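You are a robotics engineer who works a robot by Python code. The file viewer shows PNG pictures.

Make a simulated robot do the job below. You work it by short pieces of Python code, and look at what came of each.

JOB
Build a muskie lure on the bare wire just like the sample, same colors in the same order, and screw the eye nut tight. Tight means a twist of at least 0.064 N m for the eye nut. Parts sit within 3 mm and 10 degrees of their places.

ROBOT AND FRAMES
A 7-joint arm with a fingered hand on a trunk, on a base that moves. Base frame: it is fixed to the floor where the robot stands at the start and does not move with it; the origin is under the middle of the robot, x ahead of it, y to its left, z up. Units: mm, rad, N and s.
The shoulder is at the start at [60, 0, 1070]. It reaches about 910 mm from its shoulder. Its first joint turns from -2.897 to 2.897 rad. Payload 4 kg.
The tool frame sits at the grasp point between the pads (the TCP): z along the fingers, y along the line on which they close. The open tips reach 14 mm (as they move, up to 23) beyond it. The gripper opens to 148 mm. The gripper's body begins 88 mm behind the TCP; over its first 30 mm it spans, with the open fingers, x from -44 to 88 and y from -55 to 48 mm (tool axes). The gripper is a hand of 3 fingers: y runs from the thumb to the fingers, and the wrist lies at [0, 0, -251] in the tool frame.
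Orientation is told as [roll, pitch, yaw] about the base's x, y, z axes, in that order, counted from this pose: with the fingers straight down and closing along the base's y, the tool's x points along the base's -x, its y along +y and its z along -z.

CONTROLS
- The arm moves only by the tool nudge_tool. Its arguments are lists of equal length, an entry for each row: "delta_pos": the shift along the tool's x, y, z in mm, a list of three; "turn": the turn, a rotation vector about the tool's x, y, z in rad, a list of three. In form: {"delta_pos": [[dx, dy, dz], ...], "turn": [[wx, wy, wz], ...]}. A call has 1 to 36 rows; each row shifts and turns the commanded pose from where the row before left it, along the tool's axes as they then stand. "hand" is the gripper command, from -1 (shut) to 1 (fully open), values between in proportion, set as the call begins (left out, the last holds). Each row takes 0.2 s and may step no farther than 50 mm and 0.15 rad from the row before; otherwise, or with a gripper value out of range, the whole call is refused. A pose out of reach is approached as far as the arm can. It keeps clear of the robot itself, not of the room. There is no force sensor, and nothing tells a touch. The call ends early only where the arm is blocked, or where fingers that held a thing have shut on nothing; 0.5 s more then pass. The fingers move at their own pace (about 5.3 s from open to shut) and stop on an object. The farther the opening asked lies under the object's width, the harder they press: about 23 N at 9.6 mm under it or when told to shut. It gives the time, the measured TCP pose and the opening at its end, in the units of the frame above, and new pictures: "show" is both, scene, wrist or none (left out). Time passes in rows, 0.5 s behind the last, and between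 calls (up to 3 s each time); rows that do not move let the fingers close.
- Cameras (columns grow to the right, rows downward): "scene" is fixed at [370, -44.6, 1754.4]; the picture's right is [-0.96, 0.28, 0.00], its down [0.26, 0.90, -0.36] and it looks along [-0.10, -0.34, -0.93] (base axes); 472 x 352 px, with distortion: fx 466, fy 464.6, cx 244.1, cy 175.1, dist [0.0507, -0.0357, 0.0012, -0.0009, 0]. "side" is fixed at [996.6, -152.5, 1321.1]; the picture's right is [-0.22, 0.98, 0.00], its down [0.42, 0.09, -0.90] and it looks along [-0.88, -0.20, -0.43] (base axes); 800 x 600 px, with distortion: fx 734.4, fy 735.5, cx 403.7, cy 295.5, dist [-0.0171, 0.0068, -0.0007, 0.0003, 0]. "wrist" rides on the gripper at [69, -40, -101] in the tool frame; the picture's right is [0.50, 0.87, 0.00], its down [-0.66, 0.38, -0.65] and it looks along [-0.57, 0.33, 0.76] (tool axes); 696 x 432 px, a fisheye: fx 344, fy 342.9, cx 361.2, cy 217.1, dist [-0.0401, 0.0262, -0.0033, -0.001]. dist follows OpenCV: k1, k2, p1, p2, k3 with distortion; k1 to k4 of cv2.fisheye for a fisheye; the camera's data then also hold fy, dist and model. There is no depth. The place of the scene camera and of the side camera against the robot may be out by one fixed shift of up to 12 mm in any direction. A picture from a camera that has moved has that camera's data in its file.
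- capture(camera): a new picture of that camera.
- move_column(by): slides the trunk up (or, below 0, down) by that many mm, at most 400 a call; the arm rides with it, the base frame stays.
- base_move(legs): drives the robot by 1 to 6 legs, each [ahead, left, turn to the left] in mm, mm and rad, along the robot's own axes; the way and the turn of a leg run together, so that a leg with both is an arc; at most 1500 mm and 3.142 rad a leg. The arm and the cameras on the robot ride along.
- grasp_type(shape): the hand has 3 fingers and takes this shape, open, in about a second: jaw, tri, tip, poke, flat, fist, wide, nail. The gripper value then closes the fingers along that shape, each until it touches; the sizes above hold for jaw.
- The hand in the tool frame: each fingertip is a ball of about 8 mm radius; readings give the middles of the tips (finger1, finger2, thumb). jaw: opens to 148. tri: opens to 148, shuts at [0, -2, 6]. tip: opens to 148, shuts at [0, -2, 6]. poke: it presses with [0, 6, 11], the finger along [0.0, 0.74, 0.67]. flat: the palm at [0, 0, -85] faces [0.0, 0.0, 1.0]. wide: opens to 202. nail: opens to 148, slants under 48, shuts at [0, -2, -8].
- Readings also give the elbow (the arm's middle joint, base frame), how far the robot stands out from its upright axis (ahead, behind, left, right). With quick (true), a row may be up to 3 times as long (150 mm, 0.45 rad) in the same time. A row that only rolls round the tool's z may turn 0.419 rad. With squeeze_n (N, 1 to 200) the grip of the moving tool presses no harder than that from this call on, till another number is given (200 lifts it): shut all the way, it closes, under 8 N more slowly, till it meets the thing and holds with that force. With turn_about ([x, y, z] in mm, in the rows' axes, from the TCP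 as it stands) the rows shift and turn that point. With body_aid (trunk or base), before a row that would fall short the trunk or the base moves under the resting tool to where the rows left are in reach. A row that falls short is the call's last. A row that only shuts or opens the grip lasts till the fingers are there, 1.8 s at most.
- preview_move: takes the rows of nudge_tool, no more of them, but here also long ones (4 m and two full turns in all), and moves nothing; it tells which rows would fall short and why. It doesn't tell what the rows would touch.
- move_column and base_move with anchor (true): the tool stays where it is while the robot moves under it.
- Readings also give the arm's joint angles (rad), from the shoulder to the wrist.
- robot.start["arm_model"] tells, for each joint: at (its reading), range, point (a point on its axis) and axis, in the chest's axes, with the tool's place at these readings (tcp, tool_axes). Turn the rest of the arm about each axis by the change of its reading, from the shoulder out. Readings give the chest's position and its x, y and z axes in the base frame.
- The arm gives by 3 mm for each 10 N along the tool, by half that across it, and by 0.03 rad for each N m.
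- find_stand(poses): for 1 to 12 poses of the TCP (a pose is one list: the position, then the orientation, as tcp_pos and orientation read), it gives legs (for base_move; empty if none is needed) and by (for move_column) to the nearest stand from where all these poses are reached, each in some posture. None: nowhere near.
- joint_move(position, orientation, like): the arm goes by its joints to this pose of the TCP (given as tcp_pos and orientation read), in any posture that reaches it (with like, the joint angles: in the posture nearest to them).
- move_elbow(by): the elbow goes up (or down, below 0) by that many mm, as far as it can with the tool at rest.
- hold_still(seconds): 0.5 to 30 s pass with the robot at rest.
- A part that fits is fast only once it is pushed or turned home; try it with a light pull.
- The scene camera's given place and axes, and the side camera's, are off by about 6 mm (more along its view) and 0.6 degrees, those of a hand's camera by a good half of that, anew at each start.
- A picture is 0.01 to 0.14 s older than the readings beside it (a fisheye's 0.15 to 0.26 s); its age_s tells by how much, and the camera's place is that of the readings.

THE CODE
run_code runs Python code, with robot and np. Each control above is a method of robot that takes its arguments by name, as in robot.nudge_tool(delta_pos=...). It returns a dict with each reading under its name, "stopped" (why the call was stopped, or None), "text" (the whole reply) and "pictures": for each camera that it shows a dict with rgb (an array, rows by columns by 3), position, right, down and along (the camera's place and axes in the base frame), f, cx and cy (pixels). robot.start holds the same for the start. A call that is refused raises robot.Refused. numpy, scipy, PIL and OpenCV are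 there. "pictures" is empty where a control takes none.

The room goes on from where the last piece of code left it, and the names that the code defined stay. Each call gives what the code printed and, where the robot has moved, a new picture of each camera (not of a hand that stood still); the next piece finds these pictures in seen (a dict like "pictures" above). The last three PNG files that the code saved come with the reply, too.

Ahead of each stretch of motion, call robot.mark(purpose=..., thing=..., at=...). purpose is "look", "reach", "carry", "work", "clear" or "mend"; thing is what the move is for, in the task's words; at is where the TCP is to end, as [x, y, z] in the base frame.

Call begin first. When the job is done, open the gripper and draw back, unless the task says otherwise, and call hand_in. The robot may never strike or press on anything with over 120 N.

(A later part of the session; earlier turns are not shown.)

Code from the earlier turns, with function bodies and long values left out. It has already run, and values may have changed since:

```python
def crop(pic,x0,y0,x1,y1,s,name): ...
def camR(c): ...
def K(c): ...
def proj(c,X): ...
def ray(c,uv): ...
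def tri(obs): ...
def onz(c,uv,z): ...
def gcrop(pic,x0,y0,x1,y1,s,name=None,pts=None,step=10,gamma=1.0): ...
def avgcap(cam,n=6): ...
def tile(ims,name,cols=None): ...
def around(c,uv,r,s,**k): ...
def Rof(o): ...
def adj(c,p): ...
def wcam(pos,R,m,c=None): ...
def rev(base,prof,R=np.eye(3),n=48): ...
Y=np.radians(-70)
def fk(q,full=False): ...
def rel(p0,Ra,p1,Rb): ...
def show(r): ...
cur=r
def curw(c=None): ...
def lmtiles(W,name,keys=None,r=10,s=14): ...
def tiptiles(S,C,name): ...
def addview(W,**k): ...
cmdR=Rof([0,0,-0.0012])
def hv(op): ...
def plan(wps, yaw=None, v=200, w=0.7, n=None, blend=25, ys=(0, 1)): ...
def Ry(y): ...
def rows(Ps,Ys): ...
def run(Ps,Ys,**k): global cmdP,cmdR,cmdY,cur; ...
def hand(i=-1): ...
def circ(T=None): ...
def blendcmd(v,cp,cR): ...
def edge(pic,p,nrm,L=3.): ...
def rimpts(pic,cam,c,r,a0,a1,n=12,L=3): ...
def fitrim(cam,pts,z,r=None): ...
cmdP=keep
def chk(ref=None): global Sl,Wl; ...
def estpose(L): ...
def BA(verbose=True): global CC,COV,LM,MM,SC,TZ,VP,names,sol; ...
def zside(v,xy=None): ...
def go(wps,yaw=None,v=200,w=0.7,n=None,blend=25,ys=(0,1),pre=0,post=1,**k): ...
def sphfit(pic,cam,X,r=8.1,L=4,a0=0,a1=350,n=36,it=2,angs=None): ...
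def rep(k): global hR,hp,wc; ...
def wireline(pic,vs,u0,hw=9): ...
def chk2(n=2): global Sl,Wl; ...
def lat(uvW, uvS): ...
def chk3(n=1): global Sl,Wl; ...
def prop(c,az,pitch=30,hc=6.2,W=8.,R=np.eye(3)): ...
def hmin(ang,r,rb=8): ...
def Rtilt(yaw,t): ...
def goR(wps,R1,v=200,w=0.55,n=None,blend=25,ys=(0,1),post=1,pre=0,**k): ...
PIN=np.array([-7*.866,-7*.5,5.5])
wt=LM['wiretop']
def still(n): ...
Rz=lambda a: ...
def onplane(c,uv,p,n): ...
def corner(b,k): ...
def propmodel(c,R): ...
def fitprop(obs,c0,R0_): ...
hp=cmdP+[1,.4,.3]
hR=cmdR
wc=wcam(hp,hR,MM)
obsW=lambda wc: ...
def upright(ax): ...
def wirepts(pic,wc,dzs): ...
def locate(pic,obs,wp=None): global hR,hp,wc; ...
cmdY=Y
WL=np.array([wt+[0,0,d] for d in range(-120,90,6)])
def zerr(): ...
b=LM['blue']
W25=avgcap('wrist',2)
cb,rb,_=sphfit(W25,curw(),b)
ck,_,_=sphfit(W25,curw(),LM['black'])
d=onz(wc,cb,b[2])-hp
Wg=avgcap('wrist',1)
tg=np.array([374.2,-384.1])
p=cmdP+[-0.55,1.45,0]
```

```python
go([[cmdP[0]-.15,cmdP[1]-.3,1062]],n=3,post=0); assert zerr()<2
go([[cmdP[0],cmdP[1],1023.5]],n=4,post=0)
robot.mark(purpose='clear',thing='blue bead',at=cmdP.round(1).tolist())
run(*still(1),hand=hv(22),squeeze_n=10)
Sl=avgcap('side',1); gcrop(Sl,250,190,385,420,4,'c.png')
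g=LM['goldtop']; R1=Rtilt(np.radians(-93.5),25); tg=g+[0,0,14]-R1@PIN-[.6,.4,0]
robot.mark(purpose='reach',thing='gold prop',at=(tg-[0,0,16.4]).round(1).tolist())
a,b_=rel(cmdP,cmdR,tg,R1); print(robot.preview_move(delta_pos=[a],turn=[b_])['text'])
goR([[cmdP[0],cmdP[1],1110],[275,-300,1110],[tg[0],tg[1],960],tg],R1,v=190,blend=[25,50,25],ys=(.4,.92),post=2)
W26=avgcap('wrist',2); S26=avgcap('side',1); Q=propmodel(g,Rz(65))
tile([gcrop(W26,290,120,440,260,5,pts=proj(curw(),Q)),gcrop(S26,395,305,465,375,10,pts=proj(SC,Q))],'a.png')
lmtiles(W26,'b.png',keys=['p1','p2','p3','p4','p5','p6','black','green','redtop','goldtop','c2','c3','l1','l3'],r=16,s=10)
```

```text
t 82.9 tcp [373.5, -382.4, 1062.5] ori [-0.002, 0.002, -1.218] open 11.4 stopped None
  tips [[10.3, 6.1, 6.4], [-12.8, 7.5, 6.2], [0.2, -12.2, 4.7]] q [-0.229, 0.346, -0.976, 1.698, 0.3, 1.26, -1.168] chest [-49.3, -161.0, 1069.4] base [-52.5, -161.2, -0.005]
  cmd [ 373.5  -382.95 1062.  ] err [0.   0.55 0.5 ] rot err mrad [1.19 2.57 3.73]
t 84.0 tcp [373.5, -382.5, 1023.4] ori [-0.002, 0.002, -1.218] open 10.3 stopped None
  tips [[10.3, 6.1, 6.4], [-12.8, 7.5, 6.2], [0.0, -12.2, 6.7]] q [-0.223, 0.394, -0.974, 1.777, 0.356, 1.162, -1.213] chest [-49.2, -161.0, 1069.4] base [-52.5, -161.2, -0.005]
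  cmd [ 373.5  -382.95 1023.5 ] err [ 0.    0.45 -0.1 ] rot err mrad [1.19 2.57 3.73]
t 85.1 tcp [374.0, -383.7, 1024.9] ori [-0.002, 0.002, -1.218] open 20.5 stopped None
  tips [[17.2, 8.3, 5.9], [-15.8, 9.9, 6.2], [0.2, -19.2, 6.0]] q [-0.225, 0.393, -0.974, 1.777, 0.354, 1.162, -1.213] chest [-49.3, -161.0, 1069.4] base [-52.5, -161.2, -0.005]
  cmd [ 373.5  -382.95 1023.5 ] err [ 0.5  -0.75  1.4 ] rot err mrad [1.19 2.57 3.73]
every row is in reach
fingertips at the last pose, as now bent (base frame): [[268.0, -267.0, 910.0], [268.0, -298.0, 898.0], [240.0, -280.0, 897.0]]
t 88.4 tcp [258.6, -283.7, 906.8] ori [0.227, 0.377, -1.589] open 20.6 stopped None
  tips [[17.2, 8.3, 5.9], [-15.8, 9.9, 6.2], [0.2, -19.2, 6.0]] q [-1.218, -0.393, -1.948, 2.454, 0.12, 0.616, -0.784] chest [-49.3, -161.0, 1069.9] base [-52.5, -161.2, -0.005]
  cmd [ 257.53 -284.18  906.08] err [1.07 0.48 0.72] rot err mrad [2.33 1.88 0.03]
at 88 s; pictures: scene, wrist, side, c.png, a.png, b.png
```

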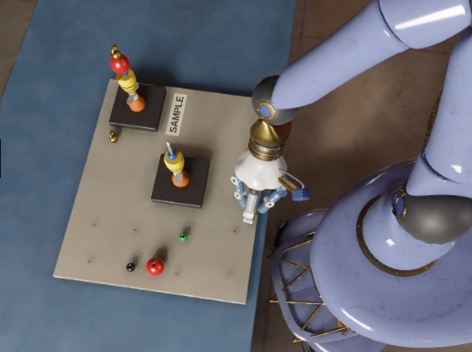

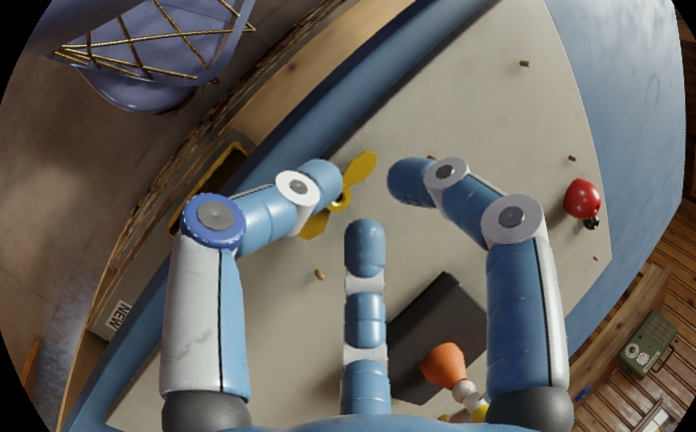

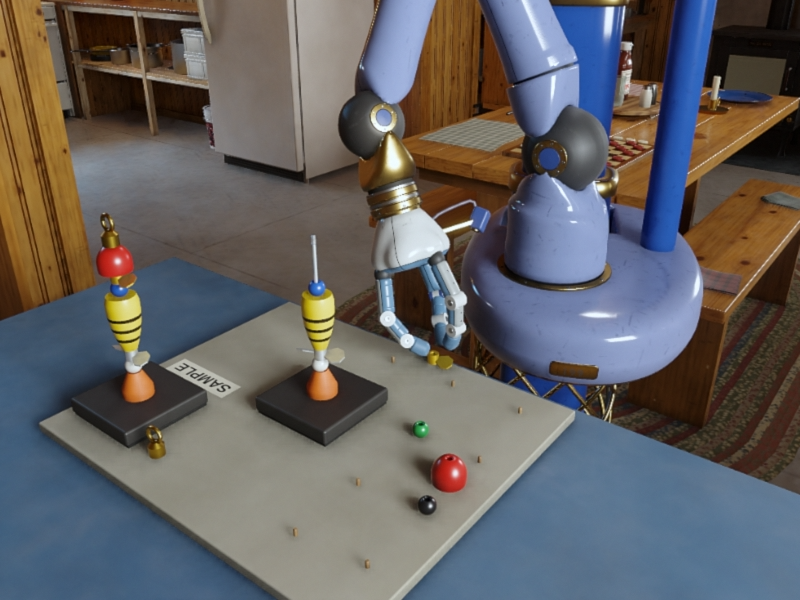

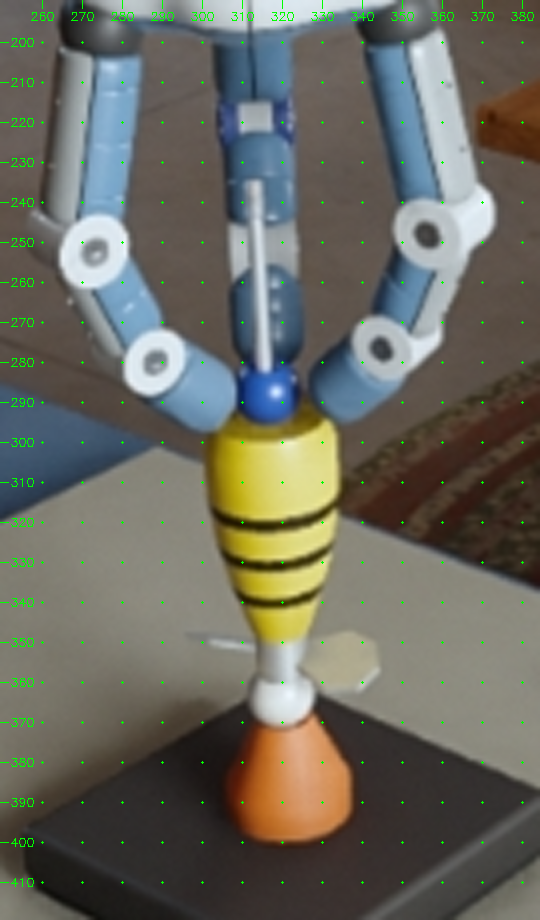

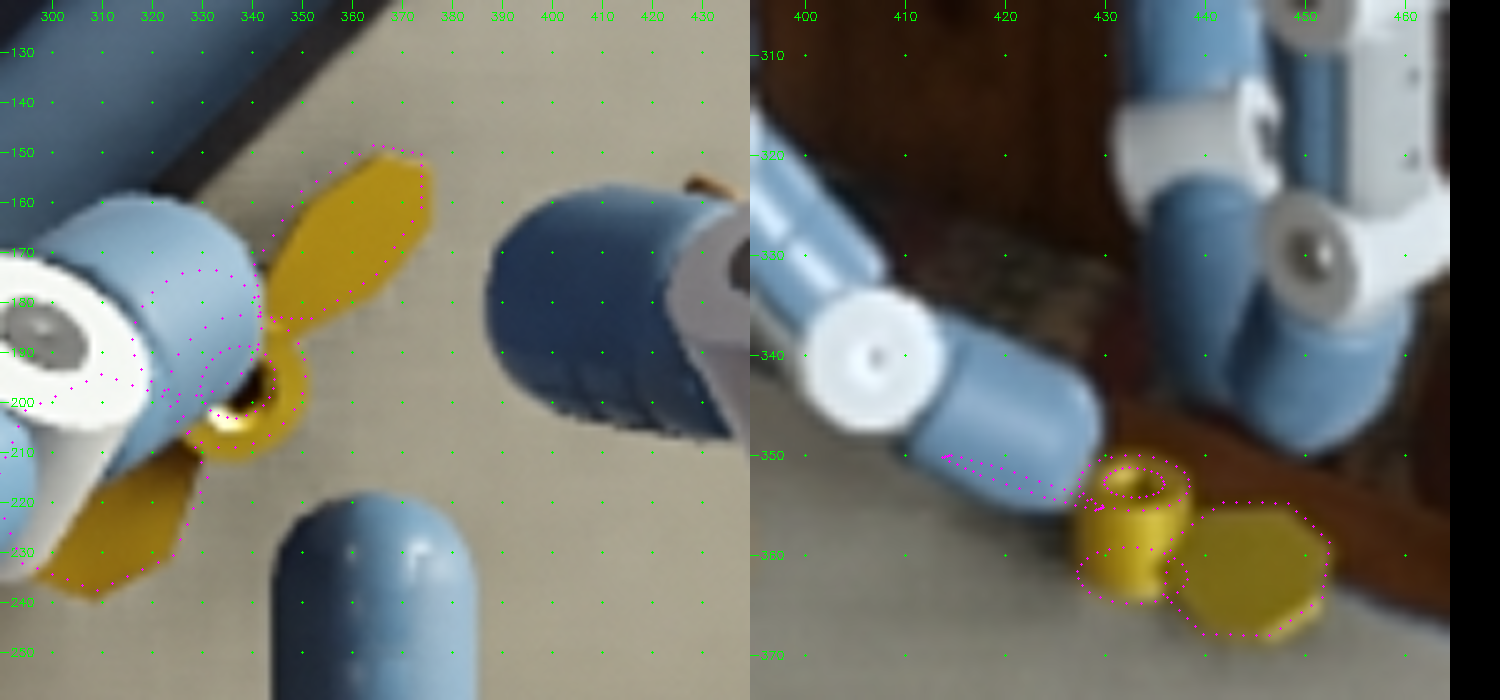

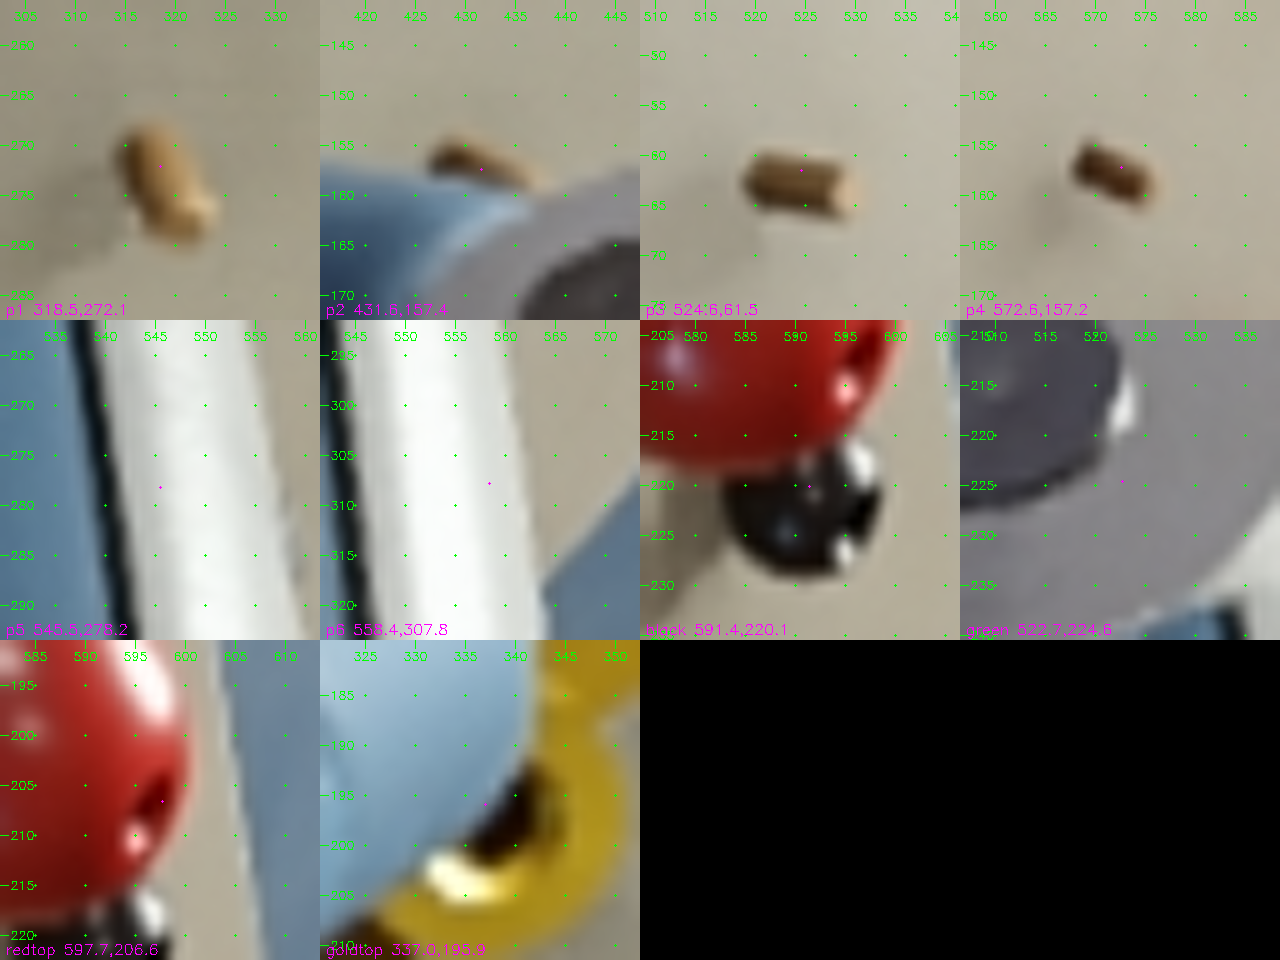

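```python
locate(W26,{'p1':(319.2,274.2),'p3':(524.6,63.2),'p4':(572.3,158.1),'black':(590.8,221.1),'redtop':(597.1,207.1),'goldtop':(337.6,198.6)})
e=rimpts(W26,wc,g,6.5,-90,55,14,L=2.5); print(fitrim(wc,e,g[2]),g)
d=g-(hp+hR@PIN); print(d)
goR([cmdP+d+[0,0,-1.9]],cmdR,n=3,post=1)
W27=avgcap('wrist',1); S27=avgcap('side',1)
tile([gcrop(W27,290,140,440,280,5),gcrop(S27,395,315,465,380,10,pts=proj(SC,Q))],'a.png')
```

```text
hand [ 257.9  -282.66  906.52] -cmd [0.38 1.52 0.43] rot [ 1.91 -1.39 -1.22] res 1.2773481325835807
(array([ 255.8 , -287.14,    6.51]), np.float64(0.05831579831480939)) [ 255.91 -287.13  884.14]
[  0.22  -1.13 -14.42]
t 89.5 tcp [258.8, -285.4, 890.3] ori [0.227, 0.375, -1.589] open 20.7 stopped None
  tips [[17.2, 8.3, 5.9], [-16.5, 9.1, 6.5], [0.2, -19.2, 6.0]] q [-1.29, -0.442, -2.026, 2.459, 0.066, 0.562, -0.757] chest [-49.4, -160.9, 1069.9] base [-52.5, -161.2, -0.005]
  cmd [ 257.74 -285.31  889.76] err [ 1.06 -0.09  0.54] rot err mrad [0.33 1.91 0.03]
at 90 s; pictures: scene, wrist, side, a.png
```

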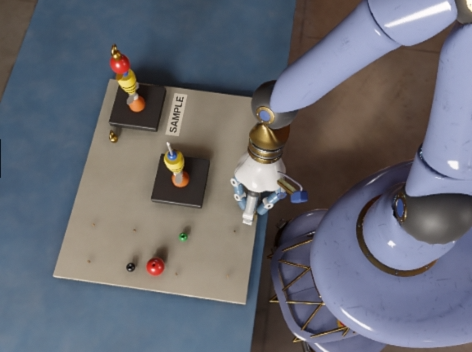

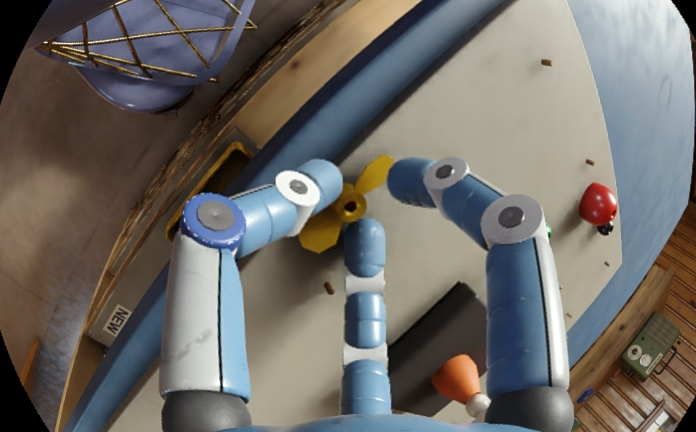

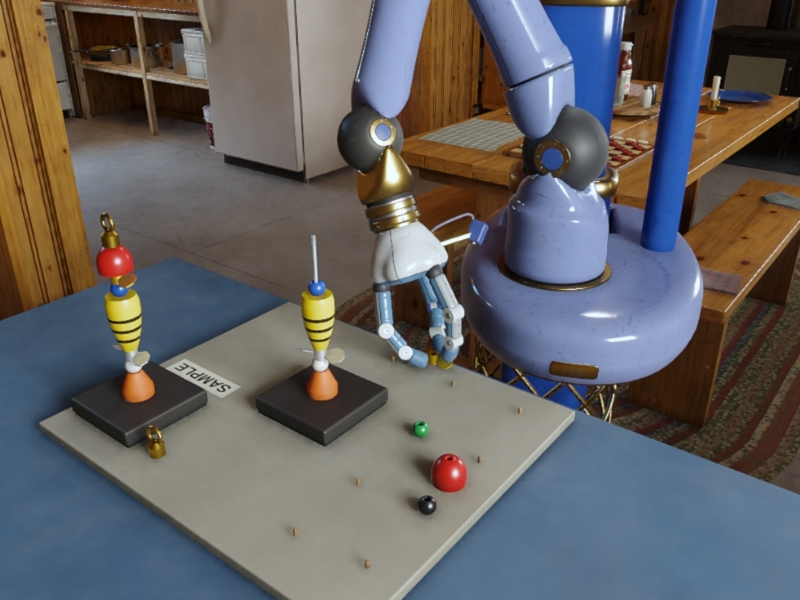

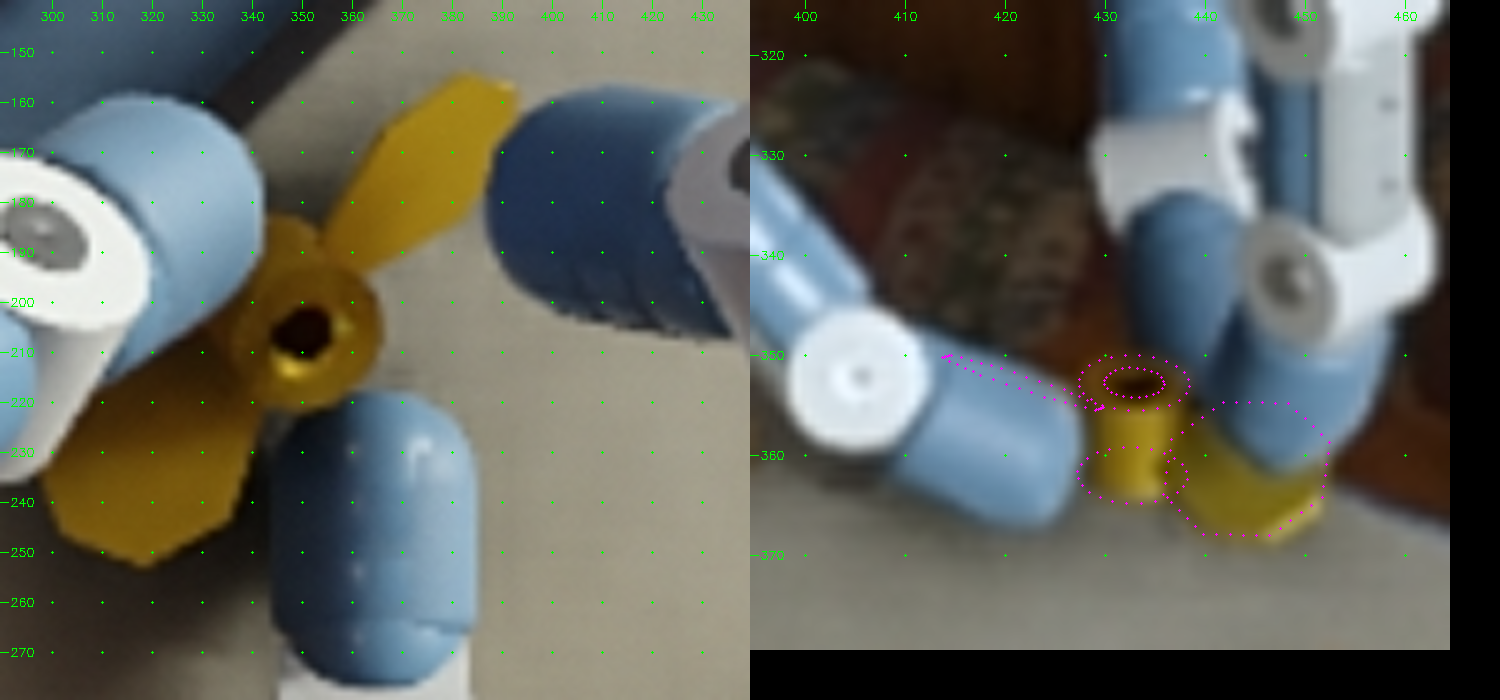

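```python
h_=cmdP+[0,0,1.0]; w=wcam(h_,cmdR,MM); d=onz(w,(350.8,206.3),g[2])-(h_+cmdR@PIN); print(d)
p=cmdP+[.7*d[0],.7*d[1],-.2]; assert np.abs(d[:2]).max()<2
run([p]*3,[cmdR]*3,hand=hv(4),squeeze_n=7)
rr=np.linalg.norm(np.array(cur['fingertips'])[:,:2],axis=1); print(rr)
W28=avgcap('wrist',1)
gcrop(W28,295,140,405,270,6,'b.png',step=5)
assert rr[1:].min()>11
robot.mark(purpose='carry',thing='gold prop',at=[376.5,-382,1042])
goR([cmdP+[0,0,14]],cmdR,n=3,post=1)
W29=avgcap('wrist',2); S29=avgcap('side',1)
tile([gcrop(W29,295,140,405,270,8,step=5,gamma=.8),gcrop(S29,405,320,460,375,13,step=5)],'a.png')
```

```text
[-0.54  1.92  1.32]
t 90.6 tcp [257.5, -283.3, 890.8] ori [0.227, 0.375, -1.589] open 13.5 stopped None
  tips [[4.4, 2.8, 1.0], [-9.4, 9.3, 5.0], [-0.3, -12.7, 4.9]] q [-1.292, -0.442, -2.023, 2.464, 0.068, 0.557, -0.756] chest [-49.3, -161.0, 1069.9] base [-52.5, -161.2, -0.005]
  cmd [ 257.36 -283.97  889.56] err [0.14 0.67 1.24] rot err mrad [0.33 1.91 0.03]
[ 5.22 13.22 12.7 ]
t 91.8 tcp [258.0, -283.7, 904.2] ori [0.227, 0.375, -1.589] open 13.6 stopped None
  tips [[4.8, 3.1, 1.7], [-11.0, 8.5, 5.2], [-0.3, -12.7, 4.9]] q [-1.222, -0.401, -1.951, 2.457, 0.105, 0.607, -0.773] chest [-49.3, -161.0, 1069.8] base [-52.5, -161.2, -0.005]
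  cmd [ 257.36 -283.97  903.56] err [0.64 0.27 0.64] rot err mrad [0.33 1.91 0.03]
at 92 s; pictures: scene, wrist, side, b.png, a.png
```

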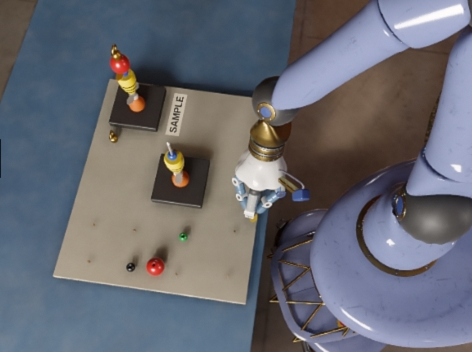

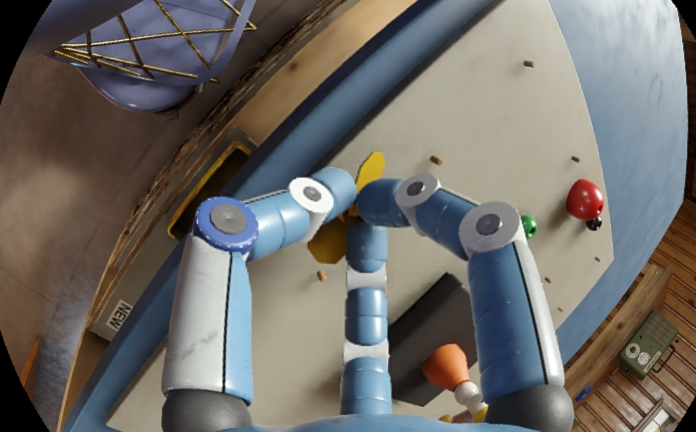

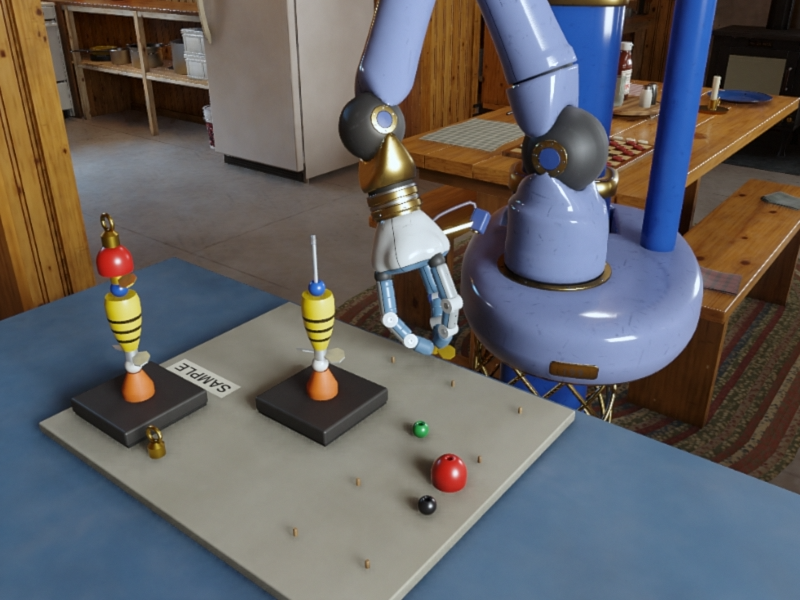

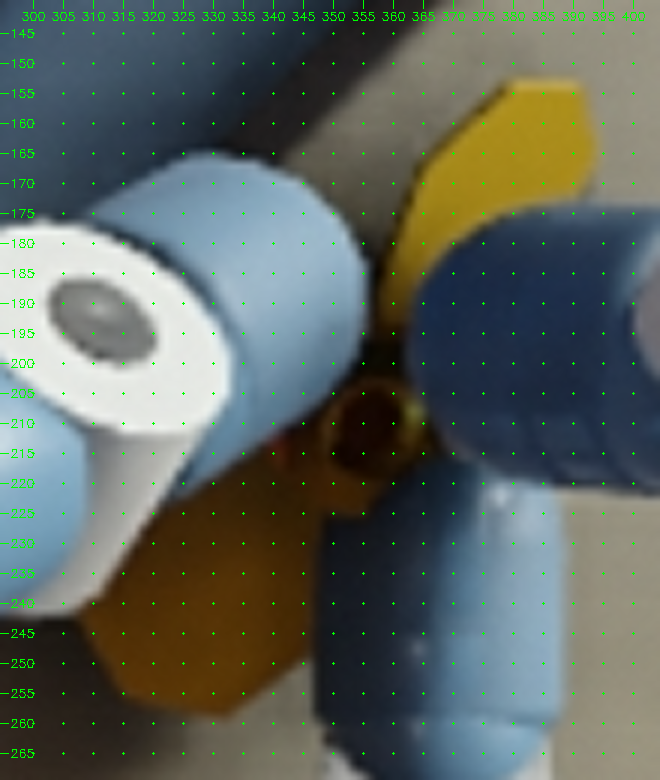

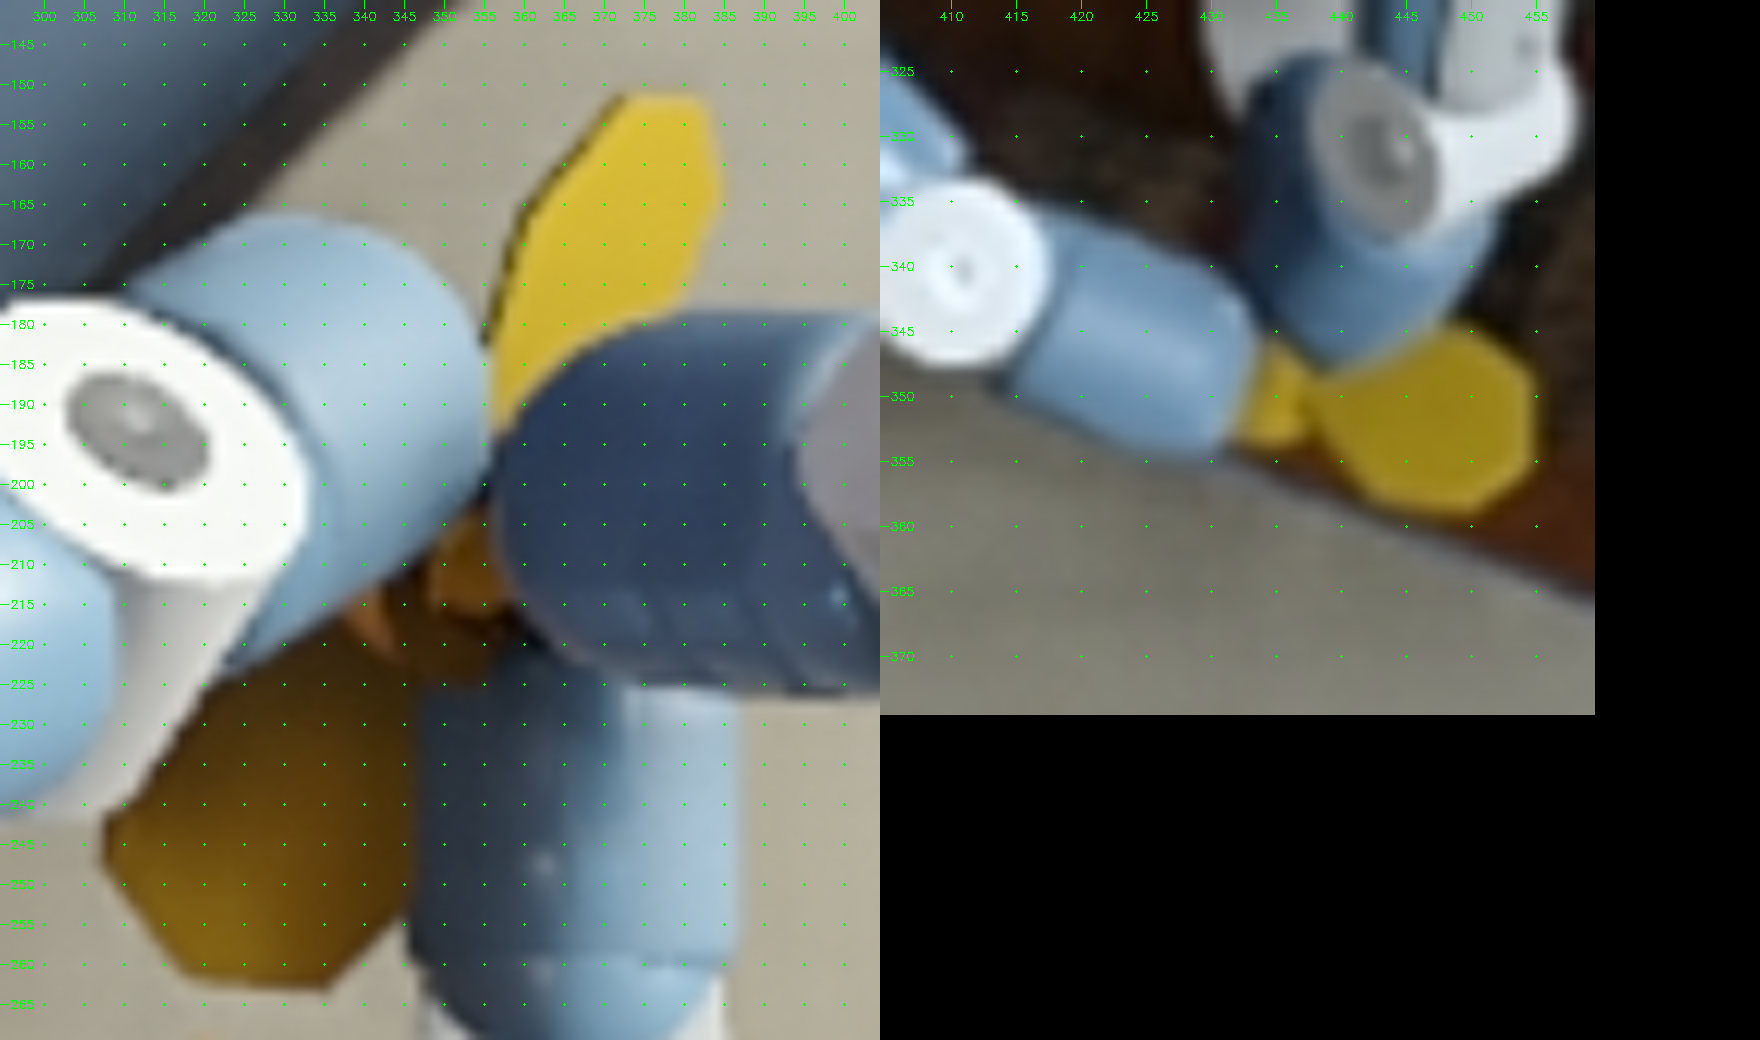

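```python
hp=cmdP+[.5,.7,.4]; hR=cmdR; wc=wcam(hp,hR,MM)
ow=[(wc,corner('A',2),(360.7,166),1),(wc,corner('A',1),(372.8,152),1),(wc,corner('A',0),(382.7,151.7),1),(wc,corner('A',-1),(385.2,163.2),1),(wc,corner('B',-1),(306.8,246.5),1),(wc,corner('B',0),(318.3,262.2),1),(wc,corner('B',1),(335.8,263.6),1),(wc,np.zeros(3),(354.8,211.3),.7)]
c1,R1_=fitprop(ow,g+[0,0,14],Rz(80))
pc,pR=fitprop(ow+[(SC,corner('A',-2),(442.3,357.3),1.5),(SC,corner('A',-1),(449.8,358.2),1.5),(SC,corner('A',0),(454.8,354),1.5),(SC,corner('A',1),(454.6,348.6),1.5),(SC,corner('A',2),(448.8,344.7),1.5)],g+[0,0,14],Rz(80))
T=hp+np.array(cur['fingertips'])@hR.T; print((T-pc)@pR)
Q=propmodel(pc,pR)
tile([gcrop(W29,295,140,405,270,6,pts=proj(wc,Q)),gcrop(S29,405,320,460,375,13,pts=proj(SC,Q))],'a.png')
```

```text
top [ 255.96 -284.84  901.39] axis [0.04 0.13 0.99] tilt 7.924311226406683 az 76.49430308677614 
res [-0.5  -0.06  0.06  0.09  0.3  -0.13 -0.2   0.07  0.47  0.66 -0.51 -0.59 -0.23  0.01  0.86 -0.07] sd [0.36 0.21 0.62] [1.1  1.37 0.62]
top [ 256.83 -285.18  899.7 ] axis [0.03 0.16 0.99] tilt 9.301709901882893 az 75.67934997025151 
res [-0.53 -0.13 -0.23  0.52 -0.17  0.75 -0.66  1.12  0.99  0.22 -0.14 -1.07 -0.01 -0.48  0.9  -0.45  0.38  0.3  -0.43 -0.4  -0.36  0.25  0.18 -0.21  1.73 -0.81] sd [0.19 0.19 0.28] [0.75 1.31 0.45]
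[[  6.65  -2.79   6.26]
 [ -4.06 -11.8   -3.48]
 [  2.43  11.02  -2.53]]
at 92 s; pictures: a.png
```

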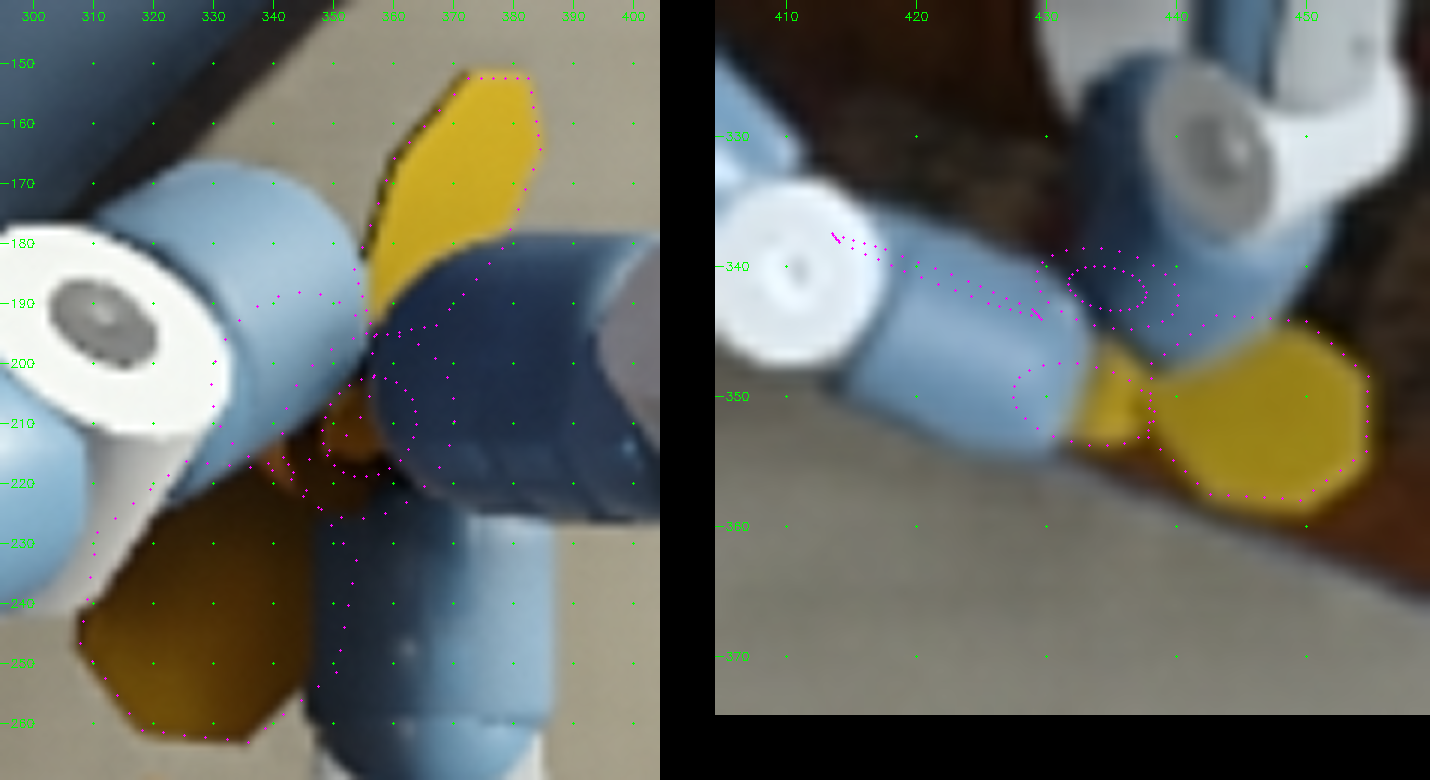

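```python
pct=hR.T@(pc-hp); pRt=hR.T@pR; print(pct)
R2=Rz(-12)@upright([.035,.15,.99])@cmdR
tg=wt+[0,0,12.5+12]-R2@pct-[.4,.4,-.3]; print(tg)
a,b_=rel(cmdP,cmdR,tg,R2); print(robot.preview_move(delta_pos=[a],turn=[b_])['text'])
goR([[272,-298,1122],[tg[0],tg[1],1122],tg],R2,v=160,blend=[60,15],ys=(.1,.85),post=2)
W30=avgcap('wrist',2); S30=avgcap('side',2)
lmtiles(W30,'b.png',keys=['p1','p2','p3','p4','p5','p6','green','black','redtop','c2','l1','l2','l3','l4'],r=12,s=11)
tile([gcrop(W30,295,140,405,270,8,step=5,gamma=.8),gcrop(S30,290,195,345,250,12,step=5)],'a.png')
```

```text
[-3.35 -1.72  2.94]
[ 375.71 -382.44 1096.51]
every row is in reach
fingertips at the last pose, as now bent (base frame): [[380.0, -379.0, 1099.0], [383.0, -393.0, 1090.0], [366.0, -376.0, 1090.0]]
t 95.5 tcp [375.1, -383.7, 1097.9] ori [0.271, 0.528, -1.777] open 11.5 stopped None
  tips [[4.8, 3.1, 1.7], [-11.4, 7.0, 4.8], [-0.2, -13.1, 5.6]] q [-1.358, -0.461, -1.936, 1.712, 0.169, 1.206, -0.407] chest [-49.3, -161.0, 1069.9] base [-52.5, -161.2, -0.005]
  cmd [ 375.71 -382.44 1096.51] err [-0.61 -1.26  1.39] rot err mrad [ 1.77 -4.42  2.11]
at 96 s; pictures: scene, wrist, side, b.png, a.png
```

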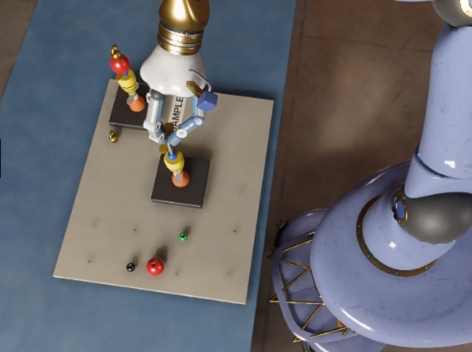

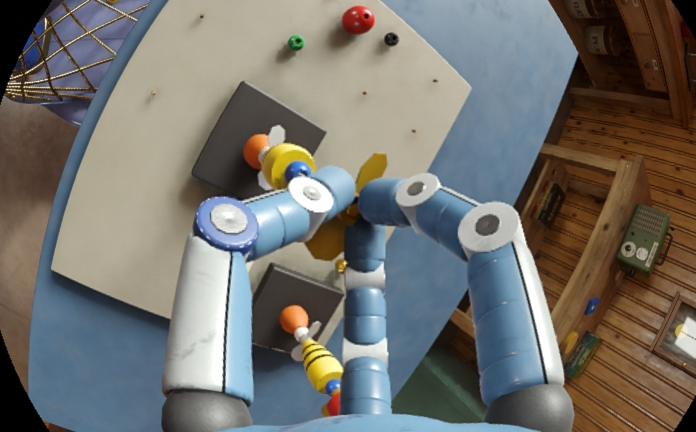

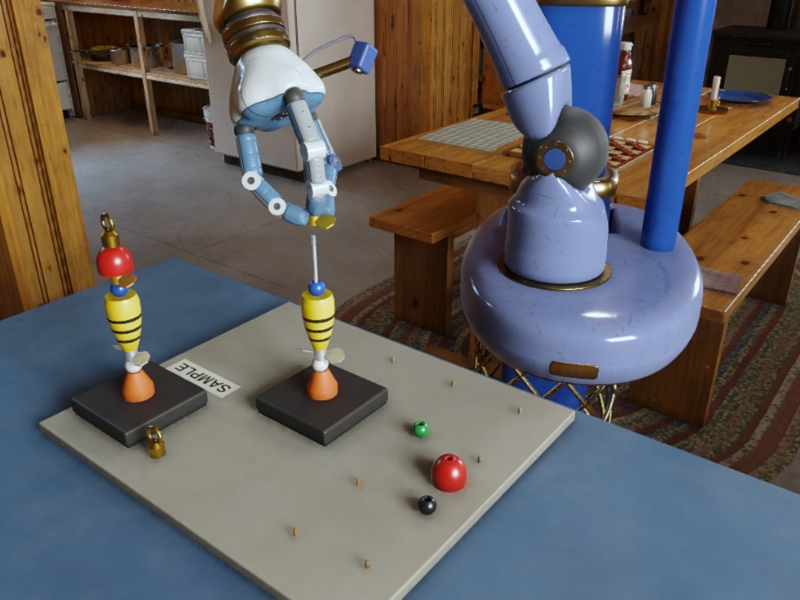

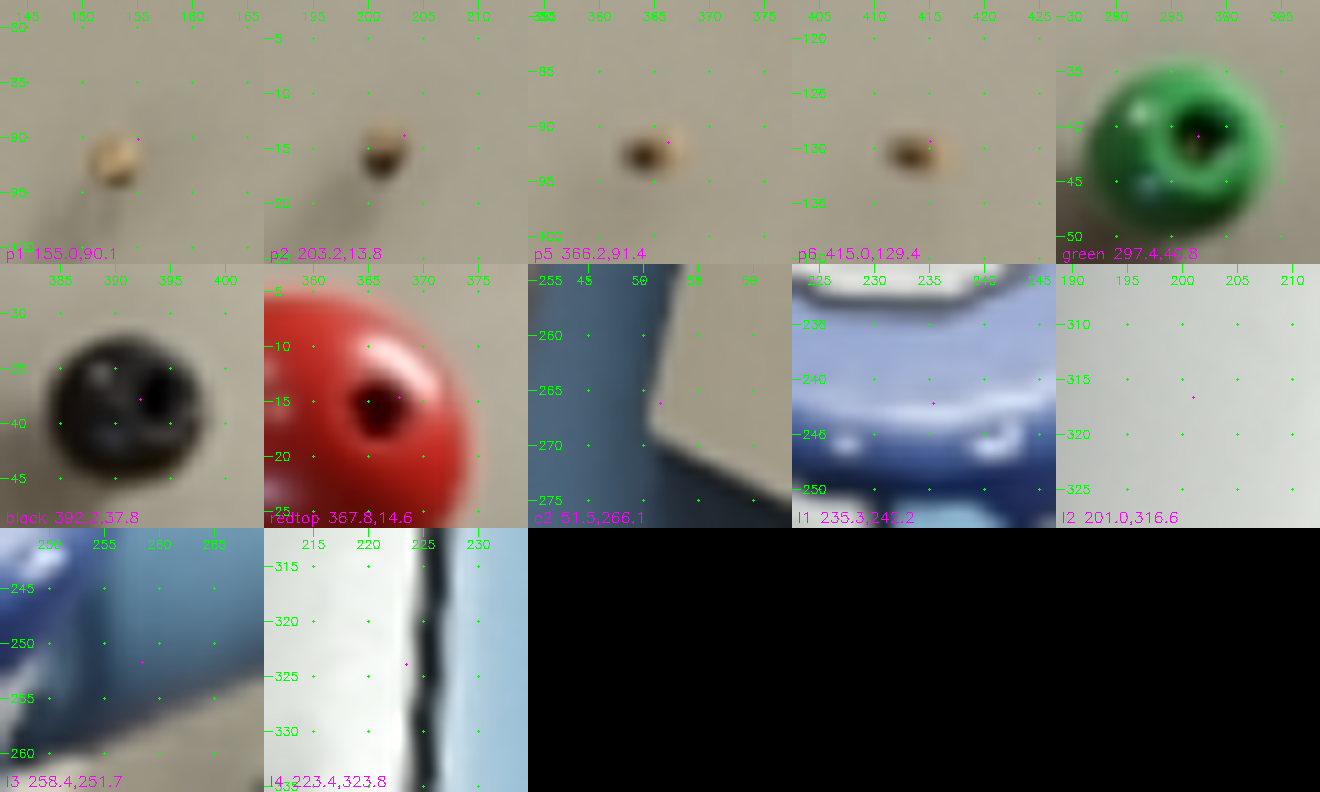

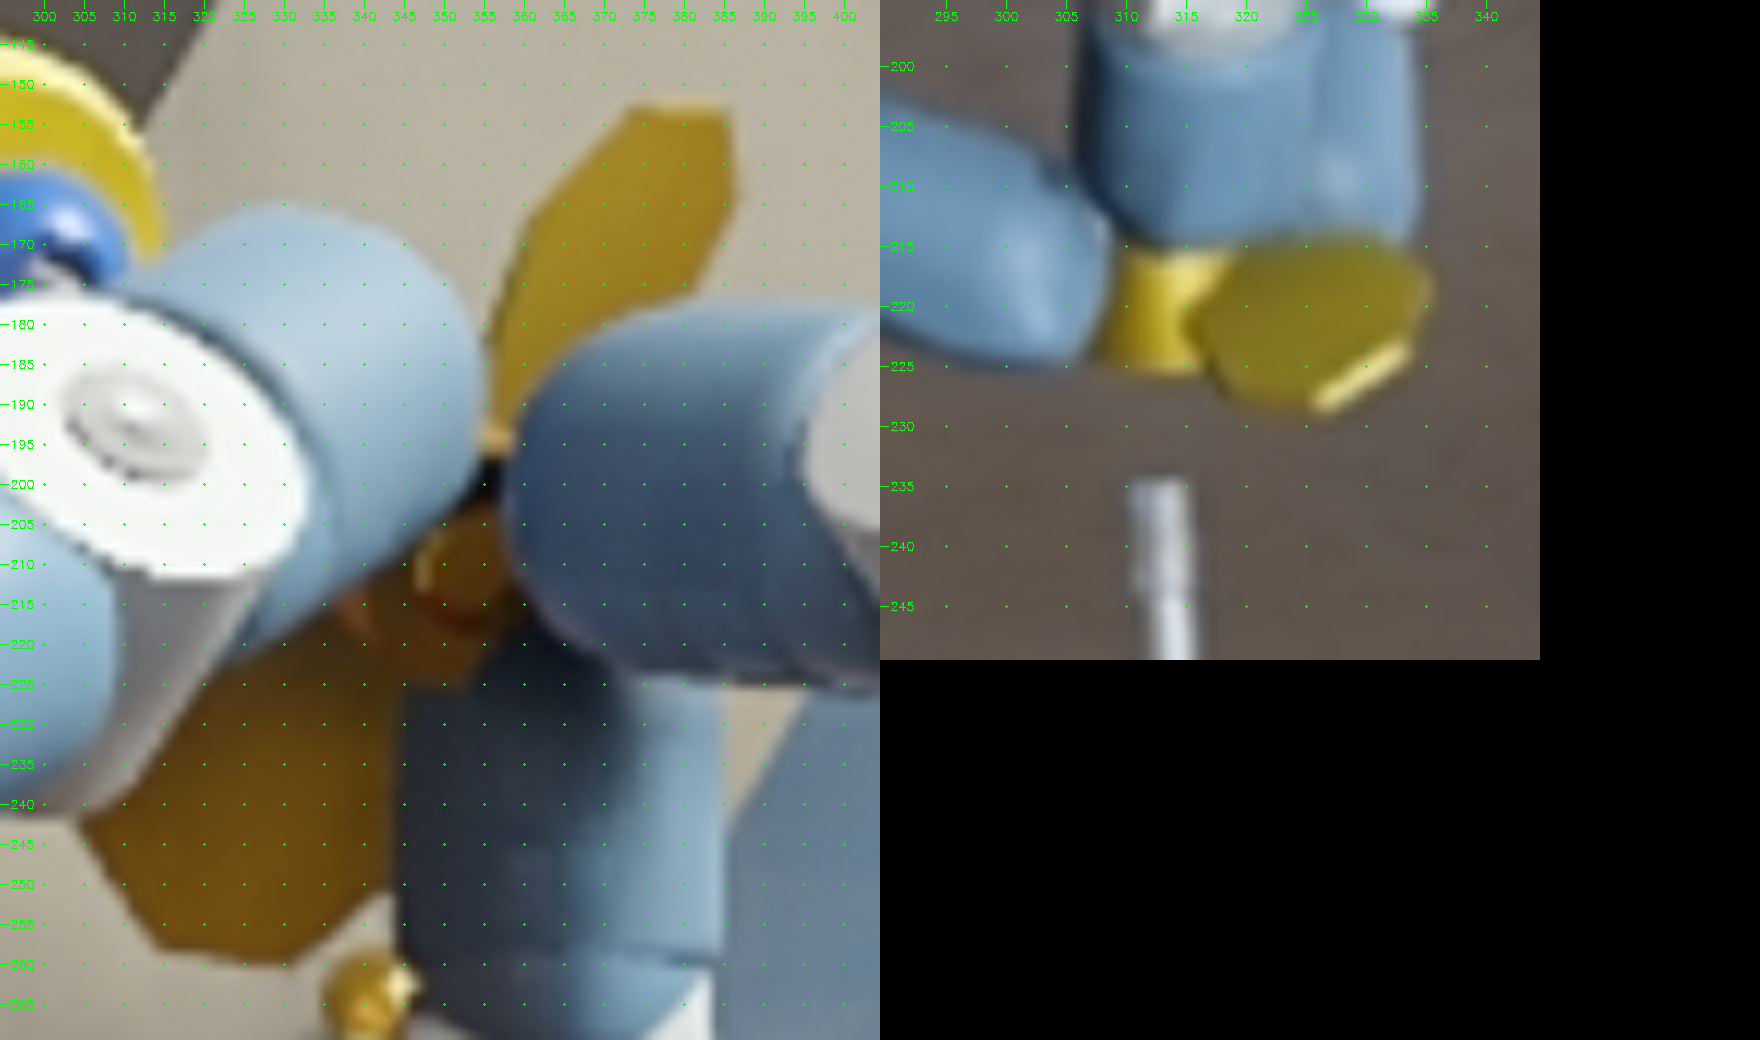

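```python
o30={'p1':(153.1,92.3),'p2':(201.5,15.4),'p5':(364.8,92.6),'p6':(413.9,130.5),'green':(295.8,42.2),'black':(390.8,38.8),'redtop':(366.3,15.4),'c2':(50.1,269)}
locate(W30,o30)
LM['bw']=np.r_[wt[:2],1013.5]
cb,rb,E=sphfit(W30,wc,LM['bw'],a0=170,a1=345,n=20,L=2.5); print(cb,rb,proj(wc,LM['bw']),onz(wc,cb,1013.5)-wt)
cs,rs_,E2=sphfit(S30,SC,LM['bw'],angs=list(range(-50,230,12)),L=2); print(cs,rs_,proj(SC,LM['bw'])); X,e=tri([(wc,cb),(SC,cs)]); print('bead-wire',X-wt,e)
ow=[(wc,corner('A',2),(361,166.8),1),(wc,corner('A',1),(374,153),1),(wc,corner('A',0),(385.6,153.1),1),(wc,corner('A',-1),(386.9,164.3),1),(wc,corner('B',-1),(303.8,242.3),1),(wc,corner('B',0),(314.2,258.3),1),(wc,corner('B',1),(331.2,260.7),1),(wc,np.zeros(3),(354.2,210.6),1)]
fitprop(ow,hp+hR@pct,hR@pRt)
pc,pR=fitprop(ow+[(SC,corner('A',-2),(319,227.3),1),(SC,corner('A',-1),(325.8,227.5),1.5),(SC,corner('A',0),(333,222.6),1.5),(SC,corner('A',1),(335.4,217),1),(SC,corner('A',2),(330.8,213.6),1)],hp+hR@pct,hR@pRt)
Q=propmodel(pc,pR)
print('bottom-wire',pc-12.5*pR[:,2]-wt,'top-wire',pc-wt)
tile([gcrop(W30,260,130,405,270,6,pts=np.r_[E,proj(wc,np.r_[Q,WL])]),gcrop(S30,290,195,345,250,14,pts=proj(SC,np.r_[Q,WL]),step=5)],'a.png')
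```

```text
hand [ 376.25 -382.29 1096.94] -cmd [0.54 0.15 0.43] rot [ 4.   -6.13  0.6 ] res 2.043694204917456
[297.93 174.22] 8.43591453159558 [[298.05 173.61]] [ -0.04  -0.38 -53.68]
[316.29 287.43] 8.289686864211511 [[316.08 286.54]]
bead-wire [  0.12  -0.16 -54.52] [0.4, 0.4]
top [ 374.   -383.26 1092.93] axis [-0.04 -0.08  1.  ] tilt 5.145948139138432 az 62.58337273021775 
res [-0.21 -0.36  0.54  0.19 -0.37 -0.21  0.03  0.07  0.53  0.51 -0.4  -0.62 -0.06  0.14 -0.07  0.29] sd [0.38 0.18 0.65] [1.12 1.26 0.62]
top [ 375.17 -383.29 1090.93] axis [-0.02 -0.04  1.  ] tilt 2.4243263211084787 az 61.45917033777596 
res [ 0.06 -1.22  0.16 -0.12 -1.5   0.   -1.44  0.48  1.04  0.04  0.11 -1.2   0.41 -0.66  0.32 -1.02 -1.37  0.17 -1.04 -0.99 -1.61 -0.64 -1.39 -0.72 -0.6  -0.95] sd [0.17 0.17 0.3 ] [0.81 1.12 0.45]
bottom-wire [ 0.4   0.27 11.26] top-wire [ 0.18 -0.21 23.75]
at 96 s; pictures: a.png
```

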